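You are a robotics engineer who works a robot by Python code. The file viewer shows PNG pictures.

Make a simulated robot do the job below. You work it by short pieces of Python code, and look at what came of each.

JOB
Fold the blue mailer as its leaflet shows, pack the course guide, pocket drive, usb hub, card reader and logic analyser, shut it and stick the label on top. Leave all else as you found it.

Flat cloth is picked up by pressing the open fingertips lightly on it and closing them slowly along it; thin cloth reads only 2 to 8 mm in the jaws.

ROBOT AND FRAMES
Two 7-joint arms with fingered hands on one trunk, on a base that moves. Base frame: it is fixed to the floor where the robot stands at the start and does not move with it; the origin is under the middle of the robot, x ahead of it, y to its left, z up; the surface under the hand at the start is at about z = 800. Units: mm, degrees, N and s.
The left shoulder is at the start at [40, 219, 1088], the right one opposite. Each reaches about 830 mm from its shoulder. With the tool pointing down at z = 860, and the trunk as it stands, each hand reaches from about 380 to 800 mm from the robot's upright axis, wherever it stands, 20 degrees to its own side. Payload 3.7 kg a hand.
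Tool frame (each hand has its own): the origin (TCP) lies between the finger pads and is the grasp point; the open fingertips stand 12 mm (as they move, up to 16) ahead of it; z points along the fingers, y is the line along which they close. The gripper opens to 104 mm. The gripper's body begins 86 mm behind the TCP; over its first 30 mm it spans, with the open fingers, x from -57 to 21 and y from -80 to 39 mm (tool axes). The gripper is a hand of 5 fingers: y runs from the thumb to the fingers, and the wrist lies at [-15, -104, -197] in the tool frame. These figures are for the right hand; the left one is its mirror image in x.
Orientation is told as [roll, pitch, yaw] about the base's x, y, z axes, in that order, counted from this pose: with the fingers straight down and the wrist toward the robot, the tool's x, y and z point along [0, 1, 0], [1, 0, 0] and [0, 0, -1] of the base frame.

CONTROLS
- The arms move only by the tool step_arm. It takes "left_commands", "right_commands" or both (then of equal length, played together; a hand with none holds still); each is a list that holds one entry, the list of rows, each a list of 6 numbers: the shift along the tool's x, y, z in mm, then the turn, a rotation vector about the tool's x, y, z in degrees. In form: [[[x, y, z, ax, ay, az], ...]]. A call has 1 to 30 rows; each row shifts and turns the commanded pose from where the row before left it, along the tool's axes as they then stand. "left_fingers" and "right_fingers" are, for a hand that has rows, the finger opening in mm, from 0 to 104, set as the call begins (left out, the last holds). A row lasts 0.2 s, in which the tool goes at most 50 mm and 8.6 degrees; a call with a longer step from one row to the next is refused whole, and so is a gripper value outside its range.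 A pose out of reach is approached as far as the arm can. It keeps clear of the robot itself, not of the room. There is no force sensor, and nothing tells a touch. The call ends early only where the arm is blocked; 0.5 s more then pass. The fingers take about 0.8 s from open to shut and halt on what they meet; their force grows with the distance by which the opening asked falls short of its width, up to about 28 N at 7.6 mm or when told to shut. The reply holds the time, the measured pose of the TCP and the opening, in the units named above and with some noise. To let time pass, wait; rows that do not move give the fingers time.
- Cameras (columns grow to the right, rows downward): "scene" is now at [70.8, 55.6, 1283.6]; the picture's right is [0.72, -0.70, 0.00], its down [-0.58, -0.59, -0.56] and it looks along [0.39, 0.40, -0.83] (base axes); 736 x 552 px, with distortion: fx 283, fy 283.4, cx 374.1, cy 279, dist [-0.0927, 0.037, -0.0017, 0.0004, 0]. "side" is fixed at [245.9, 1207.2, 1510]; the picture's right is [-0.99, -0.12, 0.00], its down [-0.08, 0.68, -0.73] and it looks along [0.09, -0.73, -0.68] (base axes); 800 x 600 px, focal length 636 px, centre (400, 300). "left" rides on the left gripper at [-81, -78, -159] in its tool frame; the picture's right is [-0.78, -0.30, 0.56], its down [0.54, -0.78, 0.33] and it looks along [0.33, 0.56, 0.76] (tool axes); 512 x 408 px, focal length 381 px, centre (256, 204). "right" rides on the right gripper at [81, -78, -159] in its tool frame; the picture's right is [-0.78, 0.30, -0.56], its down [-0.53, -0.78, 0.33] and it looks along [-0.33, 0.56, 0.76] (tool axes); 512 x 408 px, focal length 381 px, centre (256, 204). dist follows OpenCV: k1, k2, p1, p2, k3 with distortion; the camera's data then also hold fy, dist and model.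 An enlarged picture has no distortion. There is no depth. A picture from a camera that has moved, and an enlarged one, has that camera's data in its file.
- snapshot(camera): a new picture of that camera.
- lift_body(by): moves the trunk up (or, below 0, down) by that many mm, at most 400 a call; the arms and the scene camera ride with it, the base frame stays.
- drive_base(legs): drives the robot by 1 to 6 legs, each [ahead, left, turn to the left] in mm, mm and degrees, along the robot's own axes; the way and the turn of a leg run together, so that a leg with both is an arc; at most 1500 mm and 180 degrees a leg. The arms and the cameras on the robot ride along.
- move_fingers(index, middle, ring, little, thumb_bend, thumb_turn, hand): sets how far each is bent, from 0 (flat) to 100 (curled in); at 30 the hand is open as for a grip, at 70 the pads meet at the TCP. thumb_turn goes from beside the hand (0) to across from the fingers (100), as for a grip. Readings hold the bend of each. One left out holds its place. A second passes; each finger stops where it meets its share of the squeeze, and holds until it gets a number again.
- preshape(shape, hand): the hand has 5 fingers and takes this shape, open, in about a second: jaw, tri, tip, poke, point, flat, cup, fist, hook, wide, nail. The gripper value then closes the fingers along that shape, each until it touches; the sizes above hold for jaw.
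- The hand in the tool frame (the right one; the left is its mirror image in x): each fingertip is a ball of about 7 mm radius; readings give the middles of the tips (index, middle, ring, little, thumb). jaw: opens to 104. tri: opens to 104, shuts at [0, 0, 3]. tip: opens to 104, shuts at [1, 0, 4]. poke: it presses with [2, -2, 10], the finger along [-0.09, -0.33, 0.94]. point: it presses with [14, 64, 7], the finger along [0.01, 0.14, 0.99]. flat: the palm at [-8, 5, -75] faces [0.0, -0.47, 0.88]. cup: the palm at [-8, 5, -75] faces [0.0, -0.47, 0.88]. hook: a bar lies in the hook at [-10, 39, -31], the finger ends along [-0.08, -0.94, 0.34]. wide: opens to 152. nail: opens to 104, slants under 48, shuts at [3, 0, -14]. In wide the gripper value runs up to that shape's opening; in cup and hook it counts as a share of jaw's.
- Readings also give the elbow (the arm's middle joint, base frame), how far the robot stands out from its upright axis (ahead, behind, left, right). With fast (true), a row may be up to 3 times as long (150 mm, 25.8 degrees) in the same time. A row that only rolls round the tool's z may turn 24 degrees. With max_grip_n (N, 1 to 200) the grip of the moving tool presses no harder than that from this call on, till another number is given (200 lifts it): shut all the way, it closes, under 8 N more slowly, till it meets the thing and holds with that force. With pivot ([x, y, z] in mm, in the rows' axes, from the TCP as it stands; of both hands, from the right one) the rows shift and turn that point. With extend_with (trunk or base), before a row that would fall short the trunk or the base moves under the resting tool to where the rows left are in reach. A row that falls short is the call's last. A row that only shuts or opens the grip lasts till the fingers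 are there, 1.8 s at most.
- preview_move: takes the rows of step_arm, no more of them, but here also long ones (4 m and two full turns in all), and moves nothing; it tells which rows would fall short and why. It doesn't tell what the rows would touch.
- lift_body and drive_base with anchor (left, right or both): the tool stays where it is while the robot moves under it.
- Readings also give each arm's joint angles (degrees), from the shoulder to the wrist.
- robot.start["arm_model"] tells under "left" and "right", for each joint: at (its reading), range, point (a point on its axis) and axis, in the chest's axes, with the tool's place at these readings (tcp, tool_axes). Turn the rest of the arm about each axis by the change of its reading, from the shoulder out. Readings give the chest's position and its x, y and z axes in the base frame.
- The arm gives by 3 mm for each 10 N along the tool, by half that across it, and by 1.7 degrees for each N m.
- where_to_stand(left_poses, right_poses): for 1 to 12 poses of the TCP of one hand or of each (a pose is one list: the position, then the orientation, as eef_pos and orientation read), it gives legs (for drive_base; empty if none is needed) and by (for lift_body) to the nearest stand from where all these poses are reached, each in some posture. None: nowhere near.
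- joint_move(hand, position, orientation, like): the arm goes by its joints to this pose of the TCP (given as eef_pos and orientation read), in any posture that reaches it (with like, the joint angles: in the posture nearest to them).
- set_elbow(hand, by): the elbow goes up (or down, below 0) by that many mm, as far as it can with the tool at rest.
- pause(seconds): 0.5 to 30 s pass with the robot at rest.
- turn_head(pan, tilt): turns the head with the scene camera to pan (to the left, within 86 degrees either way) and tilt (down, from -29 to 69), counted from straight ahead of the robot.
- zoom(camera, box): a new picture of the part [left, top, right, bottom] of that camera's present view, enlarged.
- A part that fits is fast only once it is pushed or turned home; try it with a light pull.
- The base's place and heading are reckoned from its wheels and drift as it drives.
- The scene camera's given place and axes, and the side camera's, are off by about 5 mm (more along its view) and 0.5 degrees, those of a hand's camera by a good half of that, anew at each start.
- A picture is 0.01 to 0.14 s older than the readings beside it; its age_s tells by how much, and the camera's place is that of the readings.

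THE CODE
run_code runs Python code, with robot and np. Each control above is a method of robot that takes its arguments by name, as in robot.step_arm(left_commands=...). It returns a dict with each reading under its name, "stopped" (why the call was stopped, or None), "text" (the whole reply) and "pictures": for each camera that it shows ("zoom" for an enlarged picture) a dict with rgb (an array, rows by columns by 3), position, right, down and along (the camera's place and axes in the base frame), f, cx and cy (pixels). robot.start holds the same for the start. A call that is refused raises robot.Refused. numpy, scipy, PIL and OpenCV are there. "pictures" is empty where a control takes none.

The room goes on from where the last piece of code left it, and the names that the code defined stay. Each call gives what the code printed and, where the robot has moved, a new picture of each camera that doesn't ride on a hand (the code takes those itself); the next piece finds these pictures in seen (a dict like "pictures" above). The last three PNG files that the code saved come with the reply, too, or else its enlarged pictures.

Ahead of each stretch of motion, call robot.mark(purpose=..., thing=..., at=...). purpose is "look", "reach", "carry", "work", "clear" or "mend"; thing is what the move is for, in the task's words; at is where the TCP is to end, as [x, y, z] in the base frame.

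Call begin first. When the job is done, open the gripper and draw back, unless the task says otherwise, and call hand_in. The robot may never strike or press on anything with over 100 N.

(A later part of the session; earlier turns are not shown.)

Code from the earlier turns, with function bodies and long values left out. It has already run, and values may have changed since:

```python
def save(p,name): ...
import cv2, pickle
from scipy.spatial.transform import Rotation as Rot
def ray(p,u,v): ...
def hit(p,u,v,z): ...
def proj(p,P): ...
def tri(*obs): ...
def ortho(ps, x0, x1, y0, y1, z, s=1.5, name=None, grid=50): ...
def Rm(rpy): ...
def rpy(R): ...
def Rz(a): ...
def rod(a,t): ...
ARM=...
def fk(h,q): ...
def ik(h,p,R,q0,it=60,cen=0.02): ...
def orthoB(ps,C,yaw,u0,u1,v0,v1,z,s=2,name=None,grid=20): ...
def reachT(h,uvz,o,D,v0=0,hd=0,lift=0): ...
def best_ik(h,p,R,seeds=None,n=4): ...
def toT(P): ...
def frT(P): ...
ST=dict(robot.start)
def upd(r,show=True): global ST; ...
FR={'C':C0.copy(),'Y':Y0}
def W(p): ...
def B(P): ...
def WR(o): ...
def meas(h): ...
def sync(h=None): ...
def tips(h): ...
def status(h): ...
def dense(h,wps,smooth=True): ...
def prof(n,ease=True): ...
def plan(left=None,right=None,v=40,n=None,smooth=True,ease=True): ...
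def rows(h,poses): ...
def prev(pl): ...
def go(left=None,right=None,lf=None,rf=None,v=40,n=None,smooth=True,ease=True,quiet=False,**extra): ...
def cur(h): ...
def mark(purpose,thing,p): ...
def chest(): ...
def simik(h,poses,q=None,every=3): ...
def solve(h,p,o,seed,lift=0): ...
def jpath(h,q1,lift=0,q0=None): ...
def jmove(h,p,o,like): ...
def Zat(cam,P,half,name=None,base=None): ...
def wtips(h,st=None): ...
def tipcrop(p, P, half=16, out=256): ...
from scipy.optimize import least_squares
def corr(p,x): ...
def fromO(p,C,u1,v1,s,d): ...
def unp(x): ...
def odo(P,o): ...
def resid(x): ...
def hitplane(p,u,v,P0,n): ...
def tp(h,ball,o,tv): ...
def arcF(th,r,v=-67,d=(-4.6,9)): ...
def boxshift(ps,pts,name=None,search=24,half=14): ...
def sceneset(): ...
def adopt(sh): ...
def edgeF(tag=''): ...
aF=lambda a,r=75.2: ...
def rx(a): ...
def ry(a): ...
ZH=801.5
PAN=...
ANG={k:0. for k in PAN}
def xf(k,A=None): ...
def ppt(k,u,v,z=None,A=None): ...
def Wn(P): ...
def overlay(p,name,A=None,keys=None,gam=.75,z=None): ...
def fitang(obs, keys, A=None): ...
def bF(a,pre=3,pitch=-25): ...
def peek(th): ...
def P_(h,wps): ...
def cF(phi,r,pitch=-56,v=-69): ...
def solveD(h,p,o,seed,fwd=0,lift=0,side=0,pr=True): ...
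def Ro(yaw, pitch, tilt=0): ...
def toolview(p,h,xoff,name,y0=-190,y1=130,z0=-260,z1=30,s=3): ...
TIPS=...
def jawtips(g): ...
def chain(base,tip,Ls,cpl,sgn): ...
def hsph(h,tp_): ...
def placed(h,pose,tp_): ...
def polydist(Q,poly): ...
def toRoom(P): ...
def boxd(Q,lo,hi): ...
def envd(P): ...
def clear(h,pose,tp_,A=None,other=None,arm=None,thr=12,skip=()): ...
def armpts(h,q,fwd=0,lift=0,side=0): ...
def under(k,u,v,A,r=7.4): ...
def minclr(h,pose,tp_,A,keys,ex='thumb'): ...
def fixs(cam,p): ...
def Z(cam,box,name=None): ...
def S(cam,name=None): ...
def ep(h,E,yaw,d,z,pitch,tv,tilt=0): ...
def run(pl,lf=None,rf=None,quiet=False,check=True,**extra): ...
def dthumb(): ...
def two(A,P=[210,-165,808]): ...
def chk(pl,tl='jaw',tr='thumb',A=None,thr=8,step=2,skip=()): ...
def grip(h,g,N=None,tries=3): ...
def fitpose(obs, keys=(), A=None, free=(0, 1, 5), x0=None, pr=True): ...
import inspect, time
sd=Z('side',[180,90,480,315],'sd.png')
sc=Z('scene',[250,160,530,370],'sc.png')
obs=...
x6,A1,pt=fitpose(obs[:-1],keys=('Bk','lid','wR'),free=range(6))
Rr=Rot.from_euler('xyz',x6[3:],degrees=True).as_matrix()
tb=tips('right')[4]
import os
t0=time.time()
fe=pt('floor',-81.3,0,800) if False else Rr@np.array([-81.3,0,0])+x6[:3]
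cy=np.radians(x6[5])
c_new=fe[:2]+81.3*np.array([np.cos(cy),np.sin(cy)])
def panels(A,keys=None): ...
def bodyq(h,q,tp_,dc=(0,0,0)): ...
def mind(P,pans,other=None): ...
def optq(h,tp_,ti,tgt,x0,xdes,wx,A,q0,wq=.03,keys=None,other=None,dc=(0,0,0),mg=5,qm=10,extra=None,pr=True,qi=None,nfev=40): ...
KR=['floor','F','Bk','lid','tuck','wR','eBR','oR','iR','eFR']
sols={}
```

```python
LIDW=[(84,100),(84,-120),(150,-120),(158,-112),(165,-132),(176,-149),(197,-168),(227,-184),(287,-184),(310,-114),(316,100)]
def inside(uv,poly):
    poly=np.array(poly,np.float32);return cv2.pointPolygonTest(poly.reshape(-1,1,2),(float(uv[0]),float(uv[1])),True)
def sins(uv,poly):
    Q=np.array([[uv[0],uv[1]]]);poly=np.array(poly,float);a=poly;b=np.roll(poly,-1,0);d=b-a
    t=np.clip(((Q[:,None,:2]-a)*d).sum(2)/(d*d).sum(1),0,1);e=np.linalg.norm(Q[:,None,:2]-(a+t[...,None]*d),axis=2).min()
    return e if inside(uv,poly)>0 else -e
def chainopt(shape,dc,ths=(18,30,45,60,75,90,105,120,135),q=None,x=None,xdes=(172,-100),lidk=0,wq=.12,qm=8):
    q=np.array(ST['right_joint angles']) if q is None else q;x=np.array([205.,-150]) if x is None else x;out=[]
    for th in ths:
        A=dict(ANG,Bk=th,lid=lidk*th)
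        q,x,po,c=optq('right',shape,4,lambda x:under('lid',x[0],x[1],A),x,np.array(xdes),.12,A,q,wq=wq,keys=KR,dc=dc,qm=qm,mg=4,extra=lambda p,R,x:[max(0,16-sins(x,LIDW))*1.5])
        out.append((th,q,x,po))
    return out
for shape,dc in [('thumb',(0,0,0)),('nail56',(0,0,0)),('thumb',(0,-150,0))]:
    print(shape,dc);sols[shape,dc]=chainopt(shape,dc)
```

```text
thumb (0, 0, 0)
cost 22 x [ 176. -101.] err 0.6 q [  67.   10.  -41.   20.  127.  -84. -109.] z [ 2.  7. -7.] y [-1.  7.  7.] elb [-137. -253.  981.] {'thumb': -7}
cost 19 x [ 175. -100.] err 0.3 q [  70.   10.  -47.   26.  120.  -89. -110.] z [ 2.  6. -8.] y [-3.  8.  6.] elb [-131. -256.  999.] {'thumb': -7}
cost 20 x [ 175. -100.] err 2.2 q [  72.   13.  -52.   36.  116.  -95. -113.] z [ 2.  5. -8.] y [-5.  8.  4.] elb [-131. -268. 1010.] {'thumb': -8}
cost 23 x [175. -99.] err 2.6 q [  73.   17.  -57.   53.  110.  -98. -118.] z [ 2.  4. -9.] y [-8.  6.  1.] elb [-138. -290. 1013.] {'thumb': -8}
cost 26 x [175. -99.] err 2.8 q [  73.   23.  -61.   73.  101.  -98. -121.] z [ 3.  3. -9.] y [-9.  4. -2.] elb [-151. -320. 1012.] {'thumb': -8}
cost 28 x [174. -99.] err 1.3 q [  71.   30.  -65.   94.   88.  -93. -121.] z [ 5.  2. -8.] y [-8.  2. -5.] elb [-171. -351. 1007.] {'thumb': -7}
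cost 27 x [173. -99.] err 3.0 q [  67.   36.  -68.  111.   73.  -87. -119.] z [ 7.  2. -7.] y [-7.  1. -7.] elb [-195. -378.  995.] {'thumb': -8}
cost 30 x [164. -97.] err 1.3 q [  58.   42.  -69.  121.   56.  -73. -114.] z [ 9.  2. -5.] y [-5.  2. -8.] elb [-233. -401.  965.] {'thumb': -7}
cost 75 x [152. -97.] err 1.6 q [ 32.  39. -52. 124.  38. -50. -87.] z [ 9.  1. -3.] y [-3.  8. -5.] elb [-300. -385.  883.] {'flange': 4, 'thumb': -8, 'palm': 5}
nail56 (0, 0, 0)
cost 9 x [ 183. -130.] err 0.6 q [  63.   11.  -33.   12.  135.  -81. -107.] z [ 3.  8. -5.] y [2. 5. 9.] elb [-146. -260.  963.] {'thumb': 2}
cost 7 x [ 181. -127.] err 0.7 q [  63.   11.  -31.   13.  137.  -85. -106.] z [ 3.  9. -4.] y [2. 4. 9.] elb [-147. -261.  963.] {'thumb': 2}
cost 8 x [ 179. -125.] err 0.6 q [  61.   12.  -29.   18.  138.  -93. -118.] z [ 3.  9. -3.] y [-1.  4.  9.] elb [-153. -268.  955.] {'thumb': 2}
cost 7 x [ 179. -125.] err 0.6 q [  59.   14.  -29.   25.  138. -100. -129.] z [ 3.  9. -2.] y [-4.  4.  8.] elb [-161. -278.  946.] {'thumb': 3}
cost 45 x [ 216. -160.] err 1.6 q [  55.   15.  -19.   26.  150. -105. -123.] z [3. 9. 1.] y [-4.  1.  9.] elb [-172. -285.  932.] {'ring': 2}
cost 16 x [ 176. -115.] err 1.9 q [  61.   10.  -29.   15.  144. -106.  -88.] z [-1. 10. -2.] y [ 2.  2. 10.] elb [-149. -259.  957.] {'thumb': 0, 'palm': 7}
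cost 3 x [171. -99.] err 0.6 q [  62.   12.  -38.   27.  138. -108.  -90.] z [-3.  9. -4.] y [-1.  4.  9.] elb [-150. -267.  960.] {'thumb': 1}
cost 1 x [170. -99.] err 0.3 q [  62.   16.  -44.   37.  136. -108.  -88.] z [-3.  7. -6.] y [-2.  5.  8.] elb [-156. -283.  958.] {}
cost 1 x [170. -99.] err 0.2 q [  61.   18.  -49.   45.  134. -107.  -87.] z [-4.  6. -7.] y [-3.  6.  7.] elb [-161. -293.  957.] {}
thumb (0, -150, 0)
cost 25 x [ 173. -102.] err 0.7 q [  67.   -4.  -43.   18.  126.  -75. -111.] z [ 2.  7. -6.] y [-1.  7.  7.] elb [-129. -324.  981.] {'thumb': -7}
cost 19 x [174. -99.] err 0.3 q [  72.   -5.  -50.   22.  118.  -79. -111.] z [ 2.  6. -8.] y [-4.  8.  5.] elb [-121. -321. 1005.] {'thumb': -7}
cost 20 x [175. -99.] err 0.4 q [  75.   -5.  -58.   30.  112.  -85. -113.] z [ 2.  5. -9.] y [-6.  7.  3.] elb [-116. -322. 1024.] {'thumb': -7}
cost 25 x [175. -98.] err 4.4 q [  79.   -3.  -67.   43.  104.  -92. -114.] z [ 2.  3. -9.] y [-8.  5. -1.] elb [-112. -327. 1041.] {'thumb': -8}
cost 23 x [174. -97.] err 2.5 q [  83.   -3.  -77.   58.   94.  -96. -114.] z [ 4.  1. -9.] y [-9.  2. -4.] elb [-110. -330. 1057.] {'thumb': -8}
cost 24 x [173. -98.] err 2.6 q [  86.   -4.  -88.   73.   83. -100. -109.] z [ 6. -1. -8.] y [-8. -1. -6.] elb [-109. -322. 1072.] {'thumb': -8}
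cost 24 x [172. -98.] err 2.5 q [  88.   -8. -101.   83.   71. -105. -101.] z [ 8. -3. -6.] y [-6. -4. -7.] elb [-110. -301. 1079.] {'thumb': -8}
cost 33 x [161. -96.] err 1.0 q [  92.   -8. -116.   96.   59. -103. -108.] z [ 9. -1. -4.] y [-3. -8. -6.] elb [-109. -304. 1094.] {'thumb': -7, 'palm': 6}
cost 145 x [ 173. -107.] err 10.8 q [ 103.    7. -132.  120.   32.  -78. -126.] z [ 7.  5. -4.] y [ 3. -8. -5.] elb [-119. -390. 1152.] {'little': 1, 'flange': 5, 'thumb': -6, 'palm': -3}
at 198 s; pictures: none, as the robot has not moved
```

```python
def ikb(h,p,R,seed,dc=(0,0,0),it=50):
    c,Rc=chest();Ry=Rz(-FR['Y']);cb=B(c)+dc;Rb=Ry@Rc
    q,e,mg,P=ik(h,Rb.T@(np.array(p)-cb),Rb.T@R,seed,it=it);return q,e,mg,cb+P@Rb.T
def Ryz(y,z):
    z=np.array(z,float);z/=np.linalg.norm(z);y=np.array(y,float);y-=z*(y@z);y/=np.linalg.norm(y);return np.c_[np.cross(y,z),y,z]
J104=TIPS['jaw']
seed=[60,15,-30,30,140,-70,20]
for th in (30,50,70,90,110,125,135):
    A=dict(ANG,Bk=th);t=np.radians(th);nb=np.array([np.sin(t),0,-np.cos(t)]);er=np.array([np.cos(t),0,np.sin(t)]);ev=np.array([0,1.,0])
    for a in (30,):
        z=ev*np.cos(np.radians(a))+nb*np.sin(np.radians(a));R=Ryz(nb,z)
        p=under('lid',175,-110,A)-R@np.array([-11,59,4.])
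        best=None
        for sd_ in ([60,15,-30,30,140,-70,20],[60,15,-30,30,-40,70,-140],[60,15,-30,30,40,-70,20],[60,20,-30,40,100,-70,100],[60,20,-30,40,-100,70,0]):
            q,e,mg,P=ikb('right',p,R,sd_)
            print(th,a,'err %.0f m %.0f'%(e,mg),np.round(q),np.round(P[3]),np.round(P[5]))
        print('   ',clear('right',(p,R),'jaw',A,thr=6))
```

```text
30 30 err 0 m 47 [ 73.  37. -72.  87.  75. -59. 125.] [-189. -381. 1020.] [  42. -202. 1048.]
30 30 err 0 m 57 [  79.   38.  -82.   87. -100.   54.  -53.] [-186. -386. 1047.] [  42. -203. 1048.]
30 30 err 0 m 32 [ 51.  21. -33.  87.  52. -83. 113.] [-196. -311.  916.] [  42. -202. 1048.]
30 30 err 0 m 44 [ 61.  31. -52.  87.  64. -71. 121.] [-193. -357.  966.] [  42. -202. 1048.]
30 30 err 0 m 54 [  71.   36.  -69.   87. -107.   61.  -55.] [-190. -379. 1011.] [  42. -203. 1048.]
    {'wR:middle': -7, 'wR:index': -7, 'eBR:ring': -6, 'Bk:ring': -4, 'lid:index': -4, 'eBR:littletip': -4, 'wR:ring': -3, 'lid:middle': -2, 'Bk:ringtip': -1, 'Bk:littletip': -1, 'lid:indextip': 0, 'lid:ringtip': 0, 'lid:ring': 0, 'eBR:little': 0, 'wR:ringtip': 0, 'lid:middletip': 1, 'wR:indextip': 1, 'wR:middletip': 2, 'eBR:ringtip': 5}
50 30 err 0 m 36 [ 48.  39. -47. 108.  46. -58. 126.] [-248. -388.  929.] [ -40. -202. 1020.]
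50 30 err 0 m 32 [  64.   46.  -70.  107. -132.   47.  -41.] [-237. -419.  996.] [ -40. -203. 1020.]
50 30 err 0 m 36 [ 33.  19. -20. 108.  37. -76. 105.] [-258. -295.  847.] [ -40. -203. 1020.]
50 30 err 0 m 36 [ 39.  31. -34. 108.  43. -66. 118.] [-254. -354.  889.] [ -40. -202. 1020.]
50 30 err 0 m 32 [  56.   44.  -59.  107. -132.   52.  -47.] [-242. -408.  966.] [ -40. -203. 1020.]
    {'wR:middle': -7, 'wR:index': -7, 'eBR:ring': -6, 'Bk:ring': -4, 'lid:index': -4, 'eBR:littletip': -4, 'wR:ring': -3, 'lid:middle': -2, 'Bk:ringtip': -1, 'Bk:littletip': -1, 'lid:indextip': 0, 'lid:ringtip': 0, 'lid:ring': 0, 'eBR:little': 0, 'wR:ringtip': 0, 'lid:middletip': 1, 'wR:indextip': 1, 'wR:middletip': 2, 'eBR:ringtip': 5}
70 30 err 2 m 1 [  97.   48. -126.  119.  163.   40.   31.] [-226. -429. 1109.] [-107. -203.  966.]
70 30 err 0 m 20 [  98.   48. -127.  119.  -17.  -40. -148.] [-225. -428. 1112.] [-107. -203.  966.]
70 30 err 0 m 25 [ 14.  15. -13. 119.  30. -57.  91.] [-340. -266.  799.] [-107. -203.  966.]
70 30 err 0 m 25 [ 18.  26. -23. 119.  28. -51. 106.] [-333. -327.  825.] [-107. -202.  966.]
70 30 err 0 m 12 [  19.   27.  -23.  119. -152.   50.  -73.] [-333. -330.  828.] [-107. -203.  966.]
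    {'wR:middle': -7, 'wR:index': -7, 'eBR:ring': -6, 'Bk:ring': -4, 'lid:index': -4, 'eBR:littletip': -4, 'wR:ring': -3, 'lid:middle': -2, 'Bk:ringtip': -1, 'Bk:littletip': -1, 'lid:indextip': 0, 'lid:ringtip': 0, 'lid:ring': 0, 'eBR:little': 0, 'wR:ringtip': 0, 'lid:middletip': 1, 'wR:indextip': 1, 'wR:middletip': 2, 'eBR:ringtip': 5}
90 30 err 0 m 24 [ 44.  55. -78. 120. 132.  38.  15.] [-311. -442.  950.] [-152. -203.  891.]
90 30 err 0 m 21 [  66.   54. -105.  120.  -51.  -49. -151.] [-270. -445. 1006.] [-152. -203.  891.]
90 30 err 0 m 24 [ -1.  13. -10. 120.  40. -28.  66.] [-421. -248.  782.] [-152. -203.  891.]
90 30 err 0 m 24 [  2.  25. -20. 120.  21. -21.  94.] [-410. -311.  803.] [-152. -203.  891.]
90 30 err 0 m 24 [  -2.   11.   -9.  120. -138.   29. -117.] [-421. -241.  781.] [-152. -203.  891.]
    {'eFR:flange': -16, 'wR:middle': -7, 'wR:index': -7, 'eBR:ring': -6, 'Bk:ring': -4, 'lid:index': -4, 'eBR:littletip': -4, 'wR:ring': -3, 'lid:middle': -2, 'Bk:ringtip': -1, 'Bk:littletip': -1, 'lid:indextip': 0, 'lid:ringtip': 0, 'lid:ring': 0, 'eBR:little': 0, 'wR:ringtip': 0, 'lid:middletip': 1, 'wR:indextip': 1, 'eFR:wrist': 2, 'wR:middletip': 2, 'eBR:ringtip': 5}
110 30 err 0 m 24 [-10.   1.  -2. 109. 111. -29. -22.] [-460. -183.  777.] [-169. -203.  806.]
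110 30 err 86 m 1 [  -7.  -19.   15.  109.  -88.   51. -171.] [-433.  -81.  792.] [-167. -205.  804.]
110 30 err 0 m 24 [-10.   1.  -2. 109. 111. -29. -22.] [-460. -182.  777.] [-169. -203.  806.]
110 30 err 0 m 35 [ -2.  29. -27. 109.  31.  15.  75.] [-435. -325.  809.] [-169. -203.  806.]
110 30 err 0 m 35 [   3.   36.  -37.  109. -123.  -22. -127.] [-415. -361.  830.] [-169. -203.  806.]
    {'table:wrist': -47, 'eFR:flange': -26, 'table:flange': -14, 'wR:middle': -7, 'wR:index': -7, 'eBR:ring': -6, 'Bk:ring': -4, 'lid:index': -4, 'eBR:littletip': -4, 'oR:palm': -4, 'wR:ring': -3, 'lid:middle': -2, 'table:palm': -1, 'Bk:ringtip': -1, 'Bk:littletip': -1, 'eFR:palm': -1, 'lid:indextip': 0, 'lid:ringtip': 0, 'lid:ring': 0, 'eBR:little': 0, 'oR:flange': 0, 'wR:ringtip': 0, 'lid:middletip': 1, 'wR:indextip': 1, 'wR:middletip': 2, 'eBR:ringtip': 5}
125 30 err 0 m 14 [ -8.  -9.   7.  95. 128. -53. -50.] [-444. -135.  779.] [-161. -203.  741.]
125 30 err 154 m 1 [   2.  -22.   35.   96.  -80.   74. -171.] [-390.  -77.  796.] [-166. -261.  747.]
125 30 err 0 m 14 [ -8.  -9.   7.  95. 128. -53. -50.] [-444. -135.  779.] [-161. -203.  741.]
125 30 err 0 m 49 [  9.  36. -48.  95.  42.  47.  62.] [-391. -361.  832.] [-161. -203.  741.]
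125 30 err 0 m 35 [  15.   40.  -58.   95. -129.  -52. -124.] [-370. -378.  849.] [-161. -203.  741.]
    {'table:flange': -37, 'table:wrist': -34, 'table:palm': -16, 'oR:palm': -16, 'eFR:palm': -13, 'eFR:flange': -7, 'wR:middle': -7, 'wR:index': -7, 'eBR:ring': -6, 'oR:flange': -6, 'table:bracket': -5, 'eFR:thumb': -5, 'Bk:ring': -4, 'lid:index': -4, 'eBR:littletip': -4, 'wR:ring': -3, 'lid:middle': -2, 'F:thumb': -1, 'Bk:ringtip': -1, 'Bk:littletip': -1, 'lid:indextip': 0, 'lid:ringtip': 0, 'lid:ring': 0, 'eBR:little': 0, 'wR:ringtip': 0, 'lid:middletip': 1, 'oR:thumb': 1, 'wR:indextip': 1, 'wR:middletip': 2, 'table:thumb': 4, 'floor:thumb': 4, 'oR:little': 4, 'eBR:ringtip': 5}
135 30 err 0 m 12 [ -3. -11.  12.  83. 133. -68. -61.] [-419. -127.  780.] [-147. -203.  700.]
135 30 err 195 m 1 [  11.  -22.   50.   85.  -80.   90. -171.] [-345.  -85.  802.] [-158. -292.  712.]
135 30 err 0 m 12 [ -3. -11.  12.  83. 133. -68. -61.] [-419. -127.  780.] [-147. -203.  700.]
135 30 err 0 m 53 [ 12.  32. -51.  83.  34.  62.  65.] [-373. -343.  824.] [-147. -203.  700.]
135 30 err 0 m 31 [  21.   37.  -67.   83. -133.  -69. -123.] [-342. -365.  847.] [-147. -203.  700.]
    {'table:cam': -25, 'table:flange': -23, 'table:thumb': -17, 'table:palm': -16, 'oR:palm': -16, 'table:bracket': -14, 'floor:thumb': -13, 'oR:thumb': -11, 'oR:little': -10, 'table:little': -7, 'eFR:palm': -7, 'wR:middle': -7, 'wR:index': -7, 'eBR:ring': -6, 'F:thumb': -5, 'Bk:ring': -4, 'lid:index': -4, 'eFR:thumb': -4, 'eBR:littletip': -4, 'wR:ring': -3, 'floor:thumbtip': -2, 'lid:middle': -2, 'Bk:ringtip': -1, 'Bk:littletip': -1, 'lid:indextip': 0, 'lid:ringtip': 0, 'lid:ring': 0, 'eBR:little': 0, 'wR:ringtip': 0, 'table:thumbtip': 1, 'lid:middletip': 1, 'wR:indextip': 1, 'wR:middletip': 2, 'eBR:ringtip': 5}
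at 198 s; pictures: none, as the robot has not moved
```

```python
REAR=[(81,200),(81,-200.5),(142,-200.5),(153.5,-175),(157,-123.5),(159,-116),(165,-132),(176,-149),(197,-168),(227,-184),(287,-184),(310,-114.5),(387,-110),(387,200)]
def sinsv(Q,poly):
    poly=np.array(poly,float);a=poly;b=np.roll(poly,-1,0);d=b-a
    t=np.clip(((Q[:,None,:2]-a)*d).sum(2)/(d*d).sum(1),0,1);e=np.linalg.norm(Q[:,None,:2]-(a+t[...,None]*d),axis=2).min(1)
    cr=((a[:,1]>Q[:,None,1])!=(b[:,1]>Q[:,None,1]))&(Q[:,None,0]<d[:,0]*(Q[:,None,1]-a[:,1])/np.where(d[:,1]==0,1e-9,d[:,1])+a[:,0])
    return np.where(cr.sum(1)%2==1,e,-e)
def chain2(shape,dc,ths,q=None,x=None,xdes=(172,-100),wq=.15,qm=7,wx=.1):
    q=np.array(ST['right_joint angles']) if q is None else q;x=np.array([205.,-155]) if x is None else x;out=[]
    S_,N=hsph('right',shape);th_=np.array([n.startswith('thumb') for n in N])
    for th in ths:
        A=dict(ANG,Bk=th);Rk,tk=xf('Bk',A)
        def ex(p,R,x):
            Q=(p+S_[th_,:3]@R.T-tk)@Rk;s=sinsv(Q,REAR);r=S_[th_,3]
            return np.r_[max(0,16-sins(x,LIDW))*1.5,np.maximum(0,np.minimum(s+r,Q[:,2]-800+r-1))*1.5]
        q,x,po,c=optq('right',shape,4,lambda x:under('lid',x[0],x[1],A),x,np.array(xdes),wx,A,q,wq=wq,keys=KR,dc=dc,qm=qm,mg=4,extra=ex,nfev=25)
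        out.append((th,q,x,po))
    return out
TIPS['thumb56']=[[6,-3,-45],[-9,-3,-45],[-26,-7,-50],[-37,-9,-56],[-.5,-36,-8.7]]
for shape,dc in [('thumb',(0,0,0)),('thumb56',(0,0,0)),('nail56',(15,-170,0))]:
    print(shape,dc);sols[shape,dc]=chain2(shape,dc,(18,30,42,54,66,78,90,102,114,126,136))
```

```text
thumb (0, 0, 0)
cost 105 x [ 205. -157.] err 10.2 q [  62.   13.  -27.   12.  140.  -78. -110.] z [ 5.  8. -4.] y [2. 3. 9.] elb [-151. -273.  961.] {'thumb': -3, 'wrist': 6}
cost 95 x [ 205. -156.] err 9.1 q [ 64.  12. -25.   8. 143. -73. -85.] z [ 3.  9. -3.] y [6. 0. 8.] elb [-145. -268.  971.] {'thumb': -3, 'wrist': 6}
cost 36 x [ 187. -136.] err 2.8 q [ 64.  11. -32.   8. 139. -69. -44.] z [ 1. 10. -1.] y [ 9. -0.  3.] elb [-144. -263.  971.] {'thumb': 1}
cost 1 x [174. -99.] err 0.2 q [ 64.   8. -34.   9. 138. -73. -37.] z [-1. 10. -1.] y [10.  1.  3.] elb [-140. -247.  970.] {}
cost 0 x [172. -99.] err 0.0 q [ 64.   9. -34.  10. 138. -78. -36.] z [-2. 10. -1.] y [9. 2. 3.] elb [-141. -250.  968.] {}
cost 0 x [ 172. -100.] err 0.0 q [ 63.   9. -34.  12. 138. -83. -35.] z [-3. 10. -0.] y [9. 3. 3.] elb [-143. -251.  966.] {}
cost 0 x [ 171. -100.] err 0.0 q [ 63.   9. -35.  13. 138. -87. -34.] z [-4.  9. -0.] y [9. 3. 3.] elb [-144. -251.  963.] {}
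cost 0 x [ 171. -100.] err 0.0 q [ 62.   9. -35.  15. 139. -91. -34.] z [-4.  9. -0.] y [8. 4. 4.] elb [-146. -251.  958.] {}
cost 0 x [ 171. -100.] err 0.0 q [ 61.   9. -36.  17. 138. -95. -33.] z [-5.  8. -0.] y [8. 5. 4.] elb [-148. -251.  955.] {}
cost 0 x [ 171. -100.] err 0.0 q [ 61.  10. -38.  18. 136. -99. -33.] z [-6.  8. -1.] y [7. 6. 4.] elb [-149. -251.  952.] {}
cost 0 x [ 171. -100.] err 0.0 q [  60.   10.  -40.   20.  135. -101.  -34.] z [-7.  7. -1.] y [7. 6. 3.] elb [-150. -251.  950.] {}
thumb56 (0, 0, 0)
cost 7 x [ 183. -131.] err 0.5 q [  62.   11.  -33.   13.  135.  -81. -108.] z [ 3.  8. -5.] y [2. 5. 9.] elb [-148. -262.  961.] {}
cost 5 x [ 181. -128.] err 0.6 q [  62.   11.  -31.   14.  137.  -85. -107.] z [ 3.  9. -4.] y [2. 4. 9.] elb [-149. -263.  960.] {'thumb': 2}
cost 12 x [ 191. -141.] err 0.1 q [  60.   13.  -27.   18.  141.  -90. -116.] z [ 4.  9. -3.] y [-1.  3.  9.] elb [-157. -274.  950.] {}
cost 6 x [ 179. -124.] err 0.6 q [  59.   14.  -28.   23.  139.  -97. -124.] z [ 3.  9. -3.] y [-3.  4.  9.] elb [-160. -275.  946.] {'thumb': 3}
cost 6 x [ 180. -127.] err 0.6 q [  57.   16.  -29.   30.  137. -102. -132.] z [ 3.  9. -2.] y [-5.  4.  8.] elb [-167. -286.  941.] {'thumb': 3}
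cost 8 x [ 183. -131.] err 0.6 q [  56.   18.  -29.   37.  135. -106. -141.] z [ 3.  9. -2.] y [-7.  4.  6.] elb [-175. -299.  937.] {'thumb': 3}
cost 23 x [ 205. -154.] err 1.2 q [  51.   22.  -25.   46.  140. -109. -146.] z [ 3. 10. -0.] y [-8.  3.  5.] elb [-196. -319.  921.] {'little': 3}
cost 29 x [ 210. -157.] err 2.4 q [  47.   27.  -26.   57.  139. -109. -156.] z [ 3. 10. -0.] y [-9.  3.  3.] elb [-218. -340.  911.] {}
cost 15 x [ 189. -137.] err 1.1 q [  43.   29.  -26.   68.  127. -106. -167.] z [ 3.  9. -1.] y [-10.   3.   0.] elb [-237. -346.  897.] {'littletip': 2}
cost 43 x [ 224. -165.] err 1.5 q [  34.   31.  -16.   76.  131. -110. -168.] z [ 3. 10.  0.] y [-10.   3.  -0.] elb [-272. -357.  877.] {'little': 1}
cost 50 x [ 254. -152.] err 1.0 q [  31.   34.  -19.   83.  139. -109. -161.] z [ 2. 10.  0.] y [-10.   2.   1.] elb [-290. -369.  875.] {'middletip': 3, 'ring': 3}
nail56 (15, -170, 0)
cost 11 x [ 182. -129.] err 0.9 q [  61.   -4.  -36.   15.  132.  -74. -111.] z [ 2.  8. -5.] y [1. 5. 9.] elb [-124. -350.  956.] {'thumb': 2}
cost 5 x [ 181. -127.] err 1.0 q [  61.   -3.  -34.   17.  135.  -78. -110.] z [ 2.  9. -4.] y [0. 4. 9.] elb [-126. -353.  952.] {'thumb': 3}
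cost 5 x [ 179. -125.] err 0.5 q [  58.   -2.  -33.   22.  137.  -83. -119.] z [ 2.  9. -3.] y [-2.  4.  9.] elb [-132. -358.  940.] {}
cost 6 x [ 179. -125.] err 0.7 q [  56.    0.  -34.   30.  136.  -86. -127.] z [ 2.  9. -3.] y [-4.  3.  9.] elb [-139. -369.  930.] {'thumb': 3}
cost 8 x [ 181. -128.] err 0.7 q [  52.    5.  -35.   45.  134.  -84. -131.] z [ 3.  9. -2.] y [-6.  3.  8.] elb [-154. -392.  910.] {'thumb': 3}
cost 35 x [ 218. -161.] err 1.1 q [  46.    4.  -25.   47.  148.  -88. -126.] z [ 2. 10.  1.] y [-4.  0.  9.] elb [-174. -390.  885.] {'ring': 3}
cost 34 x [ 221. -163.] err 1.1 q [  44.    5.  -26.   52.  148.  -92. -128.] z [ 2. 10.  1.] y [-5. -0.  8.] elb [-180. -397.  879.] {'middle': 3}
cost 14 x [ 180. -126.] err 0.8 q [  49.    3.  -35.   43.  146.  -90. -102.] z [-1. 10. -1.] y [-1.  1. 10.] elb [-162. -383.  898.] {'palm': 7}
cost 1 x [ 175. -101.] err 0.4 q [  52.    2.  -39.   44.  140.  -93. -105.] z [-2.  9. -3.] y [-3.  2.  9.] elb [-153. -374.  909.] {}
cost 1 x [ 172. -100.] err 0.3 q [  54.    2.  -43.   46.  136.  -97. -107.] z [-3.  9. -4.] y [-4.  3.  9.] elb [-148. -377.  916.] {}
cost 0 x [ 172. -100.] err 0.2 q [  55.    2.  -46.   48.  133.  -99. -108.] z [-3.  8. -5.] y [-5.  3.  8.] elb [-145. -378.  921.] {}
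at 198 s; pictures: none, as the robot has not moved
```

```python
def chestB(dc):
    c,Rc=chest();Ry=Rz(-FR['Y']);dc=np.r_[dc,0][:4];return B(c)+dc[:3],Rz(dc[3])@Ry@Rc
def bodyq(h,q,tp_,dc=(0,0,0)):
    cb,Rb=chestB(dc)
    x,R,P,_=fk(h,q);p=cb+Rb@x;R=Rb@R;e=cb+Rb@P[3];w=cb+Rb@P[5]
    S_,N=hsph(h,tp_);ts=np.linspace(0,1,7)[:-1]
    return p,R,np.vstack([p+S_[:,:3]@R.T,e+(w-e)*ts[:,None]]),np.r_[S_[:,3],60,55,48,45,45,45],np.r_[N,['elbow']+['forearm']*5]
def ikb(h,p,R,seed,dc=(0,0,0),it=50):
    cb,Rb=chestB(dc);R=Rm(R) if np.shape(R)==(3,) else R
    q,e,mg,P=ik(h,Rb.T@(np.array(p)-cb),Rb.T@R,seed,it=it);return q,e,mg,cb+P@Rb.T
print(chestB((0,0,0)))
def chain3(shape,dc,steps,xdes=(176,-100),wq=.06,qm=12,wx=.1):
    q=np.array(ST['right_joint angles']);x=np.array([205.,-155]);out=[]
    S_,N=hsph('right',shape);th_=np.array([n.startswith('thumb') for n in N])
    for th,roll in steps:
        A=dict(ANG,Bk=th);Rk,tk=xf('Bk',A)
        def ex(p,R,x):
            Q=(p+S_[th_,:3]@R.T-tk)@Rk;s=sinsv(Q,REAR);r=S_[th_,3]
            ro=np.degrees(np.arctan2(R[2,0],R[2,1]))
            return np.r_[max(0,16-sins(x,LIDW))*1.5,np.maximum(0,np.minimum(s+r,Q[:,2]-800+r-2))*1.,(ro-roll)*.5]
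        print(th,roll,end=' ')
        q,x,po,c=optq('right',shape,4,lambda x:under('lid',x[0],x[1],A),x,np.array(xdes),wx,A,q,wq=wq,keys=KR,dc=dc,qm=qm,mg=4,extra=ex,nfev=30)
        out.append((th,q,x,po))
    return out
STEPS=[(18,0),(22,15),(27,30),(33,45),(40,58),(48,66),(60,70),(75,70),(90,70),(105,68),(120,66),(136,64)]
for shape,dc in [('nail',(0,0,0,0)),('nail',(0,-30,0,9))]:
    print(shape,dc);sols[shape,dc]=chain3(shape,dc,STEPS)
```

```text
(array([-443.3,   42.1, 1093.4]), array([[ 1. ,  0.1,  0. ],
       [-0.1,  1. , -0. ],
       [-0. ,  0. ,  1. ]]))
nail (0, 0, 0, 0)
18 0 cost 83 x [ 204. -157.] err 7.9 q [  61.   13.  -27.   14.  140.  -79. -110.] z [ 5.  8. -4.] y [2. 3. 9.] elb [-153. -275.  959.] {'thumb': -4, 'wrist': 7}
22 15 cost 83 x [ 205. -157.] err 7.9 q [  62.   13.  -26.   13.  142.  -76. -100.] z [ 4.  8. -4.] y [4. 2. 9.] elb [-152. -274.  961.] {'thumb': -5, 'wrist': 6}
27 30 cost 70 x [ 205. -157.] err 7.1 q [ 61.  14. -27.  14. 144. -70. -83.] z [ 3.  9. -3.] y [6. 0. 8.] elb [-154. -277.  958.] {'thumb': -4, 'wrist': 7}
33 45 cost 52 x [ 206. -156.] err 5.6 q [ 61.  14. -29.  14. 146. -66. -66.] z [ 3.  9. -2.] y [ 8. -1.  6.] elb [-153. -276.  959.] {'thumb': -3, 'wrist': 7}
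40 58 cost 32 x [ 206. -155.] err 3.2 q [ 62.  14. -33.  14. 149. -65. -53.] z [ 2. 10. -1.] y [ 9. -1.  5.] elb [-153. -278.  960.] {'thumb': -2}
48 66 cost 9 x [ 182. -130.] err 1.8 q [ 62.  13. -38.  14. 146. -69. -42.] z [ 0. 10. -1.] y [9. 0. 4.] elb [-150. -269.  961.] {'thumb': 2}
60 70 cost 0 x [ 176. -100.] err 0.0 q [ 62.  11. -39.  16. 146. -73. -39.] z [-1. 10. -1.] y [9. 1. 3.] elb [-148. -258.  958.] {}
75 70 cost 0 x [ 176. -100.] err 0.0 q [ 61.  11. -39.  17. 146. -78. -35.] z [-2. 10. -0.] y [9. 2. 3.] elb [-150. -261.  955.] {}
90 70 cost 0 x [ 176. -100.] err 0.0 q [ 60.  12. -40.  19. 146. -84. -32.] z [-3.  9.  0.] y [9. 3. 3.] elb [-153. -262.  951.] {}
105 68 cost 0 x [ 176. -100.] err 0.0 q [ 60.  12. -41.  22. 146. -89. -32.] z [-5.  9.  0.] y [8. 4. 4.] elb [-156. -264.  947.] {}
120 66 cost 0 x [ 176. -100.] err 0.0 q [ 59.  13. -42.  25. 145. -93. -33.] z [-5.  8. -0.] y [8. 5. 4.] elb [-159. -267.  942.] {}
136 64 cost 0 x [ 176. -100.] err 0.0 q [ 58.  13. -44.  28. 143. -97. -36.] z [-6.  8. -1.] y [7. 6. 4.] elb [-162. -269.  938.] {}
nail (0, -30, 0, 9)
18 0 cost 89 x [ 186. -141.] err 8.7 q [ 36.  24. -12.  58. 131. -63. -97.] z [ 4.  8. -4.] y [2. 4. 9.] elb [-198. -321.  868.] {'thumb': -4, 'wrist': 7}
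22 15 cost 91 x [ 186. -141.] err 9.2 q [ 37.  25. -15.  57. 134. -56. -84.] z [ 4.  8. -4.] y [4. 2. 9.] elb [-196. -326.  873.] {'thumb': -5, 'wrist': 6}
27 30 cost 80 x [ 204. -157.] err 7.8 q [ 44.  26. -19.  44. 142. -59. -75.] z [ 3.  9. -3.] y [6. 1. 8.] elb [-171. -328.  899.] {'thumb': -4, 'wrist': 7}
33 45 cost 50 x [ 205. -156.] err 5.5 q [ 47.  26. -23.  40. 144. -57. -58.] z [ 2. 10. -2.] y [ 8. -0.  6.] elb [-161. -327.  909.] {'thumb': -3, 'wrist': 7}
40 58 cost 23 x [ 193. -143.] err 3.0 q [ 58.  21. -30.  20. 142. -72. -46.] z [-1. 10. -2.] y [9. 1. 5.] elb [-123. -298.  948.] {'thumb': 1}
48 66 cost 1 x [178. -98.] err 0.5 q [ 61.  16. -33.  14. 140. -77. -42.] z [-2. 10. -1.] y [9. 3. 4.] elb [-109. -266.  960.] {'thumb': 2}
60 70 cost 0 x [ 176. -100.] err 0.0 q [ 61.  16. -33.  15. 140. -82. -37.] z [-3.  9. -1.] y [9. 3. 3.] elb [-109. -267.  960.] {}
75 70 cost 0 x [ 176. -100.] err 0.0 q [ 61.  16. -34.  16. 140. -87. -33.] z [-4.  9. -0.] y [8. 4. 3.] elb [-109. -267.  958.] {}
90 70 cost 0 x [ 176. -100.] err 0.0 q [ 60.  16. -35.  18. 140. -93. -31.] z [-5.  8.  0.] y [8. 5. 3.] elb [-111. -266.  955.] {}
105 68 cost 0 x [ 176. -100.] err 0.0 q [ 59.  15. -35.  21. 141. -98. -30.] z [-6.  8.  0.] y [7. 6. 4.] elb [-114. -264.  948.] {}
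120 66 cost 0 x [ 176. -100.] err 0.0 q [  58.   15.  -37.   24.  140. -103.  -31.] z [-7.  7. -0.] y [6. 7. 4.] elb [-117. -263.  943.] {}
136 64 cost 0 x [ 175. -100.] err 0.0 q [  55.   17.  -39.   32.  139. -103.  -33.] z [-8.  6. -1.] y [5. 7. 4.] elb [-126. -273.  930.] {}
at 198 s; pictures: none, as the robot has not moved
```

```python
STEPS2=[(30,0),(40,2),(45,15),(49,30),(53,45),(57,58),(62,66),(75,70),(100,68),(136,64)]
TIPS['t56io']=[[0,58,2],[-9,-3,-45],[-26,-7,-50],[-37,-9,-56],[-.5,-36,-8.7]]
for shape,dc in [('nail56',(0,0,0,0)),('t56io',(0,0,0,0)),('nail',(0,0,0,0))]:
    print(shape,dc);sols[shape,dc,2]=chain3(shape,dc,STEPS2)
```

```text
nail56 (0, 0, 0, 0)
30 0 cost 5 x [ 182. -128.] err 0.5 q [  62.   11.  -31.   14.  138.  -85. -108.] z [ 3.  9. -4.] y [1. 4. 9.] elb [-149. -263.  959.] {'thumb': 2}
40 2 cost 11 x [ 183. -130.] err 1.2 q [  53.   16.  -27.   33.  141.  -78. -106.] z [ 4.  9. -3.] y [1. 3. 9.] elb [-180. -286.  920.] {'little': 2}
45 15 cost 32 x [ 190. -141.] err 1.7 q [  35.   26.  -30.   70.  153.  -36. -104.] z [ 6.  7. -3.] y [3. 2. 9.] elb [-259. -331.  867.] {'little': 1, 'thumb': -2, 'ring': 3}
49 30 cost 81 x [ 192. -144.] err 3.1 q [ 33.  30. -32.  80. 154. -20. -99.] z [ 7.  6. -4.] y [4. 1. 9.] elb [-276. -347.  866.] {'thumb': -4, 'ring': -1, 'elbow': 6}
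53 45 cost 113 x [ 212. -160.] err 4.4 q [ 37.  22. -21.  60. 153. -47. -86.] z [ 5.  8. -1.] y [ 4. -1.  9.] elb [-243. -312.  868.] {'thumb': -3, 'middle': 2, 'indextip': -2, 'index': 2, 'wrist': 6}
57 58 cost 28 x [ 180. -129.] err 4.2 q [ 51.  22. -39.  42. 150. -61. -51.] z [ 0. 10. -2.] y [8. 1. 6.] elb [-197. -313.  915.] {'thumb': -3}
62 66 cost 31 x [ 178. -126.] err 4.8 q [ 55.  20. -43.  34. 151. -68. -43.] z [-1. 10. -1.] y [9. 2. 5.] elb [-181. -303.  931.] {'thumb': -4}
75 70 cost 47 x [ 178. -125.] err 7.1 q [ 61.  16. -47.  20. 152. -81. -41.] z [-3. 10. -1.] y [9. 3. 4.] elb [-157. -282.  955.] {'thumb': -3}
100 68 cost 3 x [177. -99.] err 0.4 q [ 78.  11. -67.  28. 129. -97. -53.] z [-5.  4. -8.] y [3. 9. 2.] elb [-123. -257. 1032.] {}
136 64 cost 0 x [ 175. -100.] err 0.0 q [  71.   15.  -67.   36.  135. -103.  -54.] z [-7.  3. -6.] y [1. 9. 3.] elb [-138. -274.  996.] {}
t56io (0, 0, 0, 0)
30 0 cost 5 x [ 182. -128.] err 0.5 q [  62.   11.  -31.   14.  138.  -85. -108.] z [ 3.  9. -4.] y [1. 4. 9.] elb [-149. -263.  959.] {'thumb': 2}
40 2 cost 11 x [ 183. -130.] err 1.2 q [  53.   16.  -27.   33.  141.  -78. -106.] z [ 4.  9. -3.] y [1. 3. 9.] elb [-180. -286.  920.] {'little': 2}
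45 15 cost 32 x [ 190. -141.] err 1.7 q [  35.   26.  -30.   70.  153.  -36. -104.] z [ 6.  7. -3.] y [3. 2. 9.] elb [-259. -331.  867.] {'little': 1, 'thumb': -2, 'ring': 3}
49 30 cost 81 x [ 193. -144.] err 3.0 q [ 33.  30. -31.  79. 154. -22. -99.] z [ 7.  6. -4.] y [4. 1. 9.] elb [-274. -346.  866.] {'thumb': -4, 'ring': -1, 'elbow': 6}
53 45 cost 36 x [ 195. -147.] err 4.0 q [ 49.  22. -35.  43. 152. -58. -59.] z [ 2. 10. -2.] y [ 8. -0.  7.] elb [-203. -316.  910.] {'index': 3, 'thumb': -2}
57 58 cost 24 x [ 181. -129.] err 4.4 q [ 51.  22. -40.  42. 151. -60. -51.] z [ 0. 10. -2.] y [8. 1. 6.] elb [-198. -315.  915.] {'thumb': -3}
62 66 cost 33 x [ 179. -127.] err 5.3 q [ 52.  21. -40.  39. 149. -64. -42.] z [-1. 10. -1.] y [9. 1. 5.] elb [-190. -309.  921.] {'thumb': -4}
75 70 cost 145 x [ 168. -106.] err 6.6 q [ 53.  21. -44.  40. 149. -67. -32.] z [-2. 10. -1.] y [9. 2. 3.] elb [-190. -309.  922.] {'thumb': -7}
100 68 cost 5 x [177. -99.] err 0.5 q [ 76.  16. -65.  42. 122. -90. -49.] z [-4.  3. -8.] y [3. 9. 2.] elb [-133. -285. 1026.] {'thumb': 1}
136 64 cost 0 x [ 175. -100.] err 0.0 q [ 70.  19. -64.  48. 128. -98. -52.] z [-6.  3. -7.] y [ 1. 10.  3.] elb [-146. -296.  994.] {}
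nail (0, 0, 0, 0)
30 0 cost 88 x [ 185. -141.] err 9.1 q [  60.   14.  -27.   17.  142.  -87. -109.] z [ 3.  9. -3.] y [ 1.  3. 10.] elb [-157. -277.  952.] {'thumb': -4, 'wrist': 7}
40 2 cost 87 x [ 191. -145.] err 8.8 q [  61.   14.  -26.   15.  146.  -89. -107.] z [ 3.  9. -2.] y [ 1.  2. 10.] elb [-155. -277.  956.] {'thumb': -5, 'wrist': 6}
45 15 cost 63 x [ 205. -157.] err 6.6 q [ 61.  14. -28.  13. 154. -84. -95.] z [ 3.  9. -1.] y [ 3.  0. 10.] elb [-154. -279.  960.] {'thumb': -4}
49 30 cost 43 x [ 206. -156.] err 4.8 q [ 61.  14. -27.  14. 152. -79. -78.] z [ 2. 10. -1.] y [ 5. -0.  8.] elb [-154. -278.  959.] {'thumb': -3}
53 45 cost 23 x [ 188. -139.] err 3.3 q [ 62.  13. -33.  14. 150. -76. -61.] z [ 1. 10. -1.] y [8. 0. 6.] elb [-152. -272.  960.] {'thumb': 0}
57 58 cost 5 x [ 180. -126.] err 0.9 q [ 62.  13. -36.  14. 148. -75. -49.] z [-0. 10. -1.] y [9. 1. 5.] elb [-150. -268.  960.] {'thumb': 1}
62 66 cost 0 x [ 176. -100.] err 0.0 q [ 62.  10. -38.  14. 146. -76. -43.] z [-1. 10. -1.] y [9. 1. 4.] elb [-147. -256.  960.] {}
75 70 cost 0 x [ 176. -100.] err 0.0 q [ 62.  10. -39.  15. 146. -80. -36.] z [-2. 10. -0.] y [9. 2. 3.] elb [-147. -256.  960.] {}
100 68 cost 0 x [ 176. -100.] err 0.0 q [ 61.  11. -40.  18. 146. -89. -33.] z [-4.  9.  0.] y [8. 4. 4.] elb [-151. -259.  953.] {}
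136 64 cost 0 x [ 176. -100.] err 0.0 q [ 59.  12. -45.  26. 143. -99. -37.] z [-6.  8. -1.] y [7. 6. 4.] elb [-159. -264.  942.] {}
at 198 s; pictures: none, as the robot has not moved
```

```python
THn=np.array([-.5,-36,-8.7])
Rr0=sols['thumb56',(0,0,0)][0][3][1];print(rpy(Rr0))
oR=Rm([-.5,-62,64])
w1=tp('right',[203,-160,843],Rm([-.5,-65,61]),THn);w2=tp('right',[186,-133,833],oR,THn)
plR=plan(right=[w1,w2],n=5);simik('right',plR['right'],every=1);prev(plR)
print(clear('right',w2,'nail56',dict(ANG,Bk=21),thr=8))
for v,yw in((20,-8),(-10,-8),(-40,-8),(-40,-15)):
    pl=plan(left=[([-62,v,811],[0,0,yw])],n=5);simik('left',pl['left'],every=5);prev(pl)
print(clear('left',([-62,-10,811],[0,0,-8]),jawtips(50),dict(ANG,Bk=125,F=90),thr=8))
print(clear('left',([-62,-10,811],[0,0,-8]),jawtips(50),dict(ANG,Bk=135,F=90),thr=8))
```

```text
[  0.4 -59.6  67.9]
0 tcp [ 216. -142.  877.] err 0 m 6 [  64.   10.   -7.    8.  118.  -81. -111.] elb [-143. -266.  974.] wr [ 118. -342.  864.]
1 tcp [ 211. -136.  868.] err 0 m 11 [  61.    9.    2.   13.  108.  -81. -108.] elb [-150. -263.  958.] wr [ 116. -338.  860.]
2 tcp [ 204. -126.  863.] err 0 m 19 [  57.    8.    5.   21.  102.  -80. -104.] elb [-158. -256.  938.] wr [ 114. -331.  859.]
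3 tcp [ 199. -115.  861.] err 0 m 26 [  54.    7.    6.   28.  100.  -80. -101.] elb [-166. -248.  923.] wr [ 112. -321.  860.]
4 tcp [ 196. -111.  861.] err 0 m 28 [ 53.   6.   7.  30.  99. -80. -99.] elb [-168. -245.  918.] wr [ 110. -317.  861.]
every row is in reach
right fingertips at the last pose, as now bent (base frame): [[635.0, 83.0, 896.0], [638.0, 29.0, 879.0], [653.0, 19.0, 881.0], [664.0, 11.0, 883.0], [636.0, 46.0, 842.0]]
{'wR:thumbtip': -1, 'wR:thumb': 0, 'eBR:thumb': 8}
0 tcp [-90.  24. 847.] err 0 m 6 [  94.   16. -112.  138.   34. -100.  122.] elb [ -66.  291. 1106.] wr [-229.   64. 1018.]
4 tcp [-62.  20. 811.] err 0 m 17 [  83.   22. -102.  127.   40.  -92.  106.] elb [ -74.  325. 1053.] wr [-163.   49. 1008.]
every row is in reach
left fingertips at the last pose, as now bent (base frame): [[354.0, 105.0, 807.0], [350.0, 121.0, 807.0], [344.0, 136.0, 812.0], [340.0, 152.0, 824.0], [339.0, 106.0, 808.0]]
0 tcp [-90.  20. 847.] err 0 m 6 [  94.   15. -112.  138.   34. -100.  122.] elb [ -65.  287. 1107.] wr [-229.   60. 1018.]
4 tcp [-62. -10. 811.] err 0 m 22 [  84.   16. -103.  122.   42.  -92.  108.] elb [ -68.  292. 1059.] wr [-163.   19. 1008.]
every row is in reach
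left fingertips at the last pose, as now bent (base frame): [[364.0, 77.0, 808.0], [360.0, 93.0, 808.0], [354.0, 108.0, 812.0], [350.0, 123.0, 824.0], [350.0, 78.0, 809.0]]
0 tcp [-90.  16. 847.] err 0 m 7 [  94.   14. -112.  137.   35. -100.  123.] elb [ -65.  282. 1108.] wr [-229.   56. 1018.]
4 tcp [-62. -40. 811.] err 0 m 24 [  85.   11. -103.  117.   44.  -91.  108.] elb [ -65.  261. 1062.] wr [-163.  -11. 1008.]
every row is in reach
left fingertips at the last pose, as now bent (base frame): [[374.0, 49.0, 808.0], [370.0, 64.0, 808.0], [365.0, 80.0, 813.0], [361.0, 95.0, 824.0], [360.0, 50.0, 809.0]]
0 tcp [-90.  16. 847.] err 0 m 7 [  94.   15. -112.  137.   34.  -99.  122.] elb [ -65.  285. 1107.] wr [-228.   58. 1018.]
4 tcp [-62. -40. 811.] err 0 m 25 [  83.   14. -101.  119.   41.  -88.  100.] elb [ -67.  277. 1051.] wr [-159.    1. 1008.]
every row is in reach
left fingertips at the last pose, as now bent (base frame): [[374.0, 48.0, 808.0], [372.0, 64.0, 808.0], [368.0, 80.0, 813.0], [366.0, 96.0, 825.0], [360.0, 51.0, 809.0]]
{'floor:middletip': -3, 'floor:indextip': -3, 'table:middletip': 0, 'table:indextip': 0, 'F:thumb': 0, 'table:thumbtip': 1, 'floor:ringtip': 1, 'floor:middle': 3, 'floor:index': 3, 'table:ringtip': 4, 'F:thumbtip': 4, 'table:middle': 6, 'table:index': 6, 'floor:thumbtip': 6, 'table:thumb': 7, 'floor:ring': 7}
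{'tuck:wrist': -25, 'tuck:flange': -5, 'floor:middletip': -3, 'floor:indextip': -3, 'lid:palm': -2, 'table:middletip': 0, 'table:indextip': 0, 'F:thumb': 0, 'table:thumbtip': 1, 'floor:ringtip': 1, 'lid:flange': 2, 'floor:middle': 3, 'floor:index': 3, 'table:ringtip': 4, 'F:thumbtip': 4, 'table:middle': 6, 'table:index': 6, 'floor:thumbtip': 6, 'table:thumb': 7, 'floor:ring': 7}
at 198 s; pictures: scene, side
```

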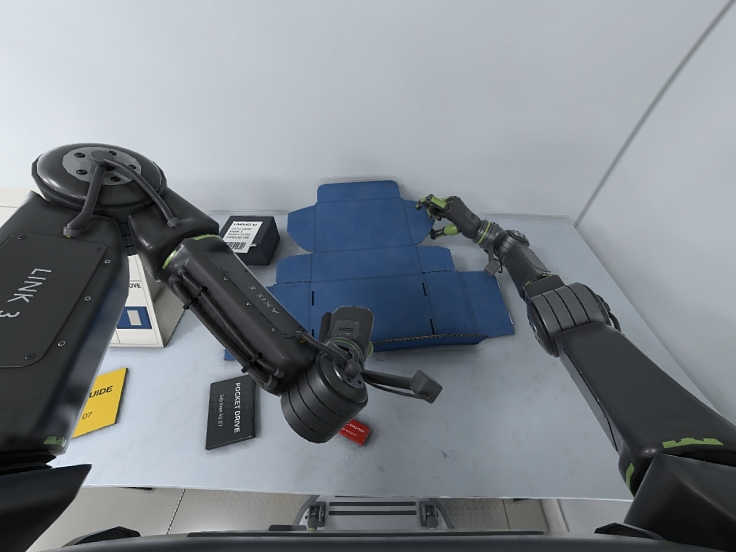

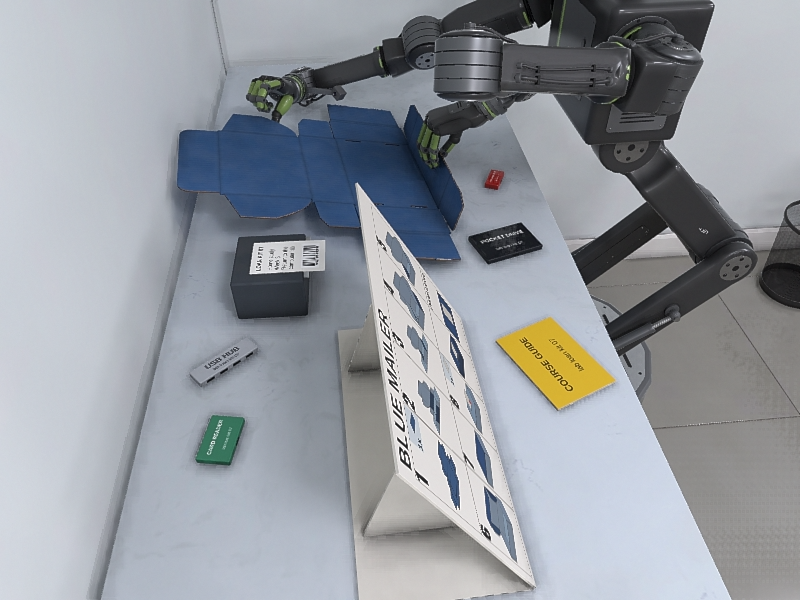

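```python
mark('reach','blue mailer: back wall and lid',w2[0])
run(plR)
sd=Z('side',[180,90,480,315],'sd.png');sc=Z('scene',[250,160,530,370],'sc.png');hr=S('right','hr.png')
```

```text
right: tcp[ 195.7 -110.3  862.4] rpy[ -0.5 -62.   63.9] d(meas-cmd)[-0.7  0.4  1.7] dang[-0.   0.  -0.1] gap 55.8 q[  55.   16.  -29.   30.  136.  -71. -104.] elbow[-174. -276.  927.]
   index [ 199.9 -102.5  896.5] mid [ 184.2 -152.7  881.1] thumb [ 185.5 -132.6  834.9] | tool [-0.5, 34.3, -8.2] [-0.7, -35.8, -8.7]
at 200 s; pictures: scene, side, sd.png, sc.png, hr.png
```

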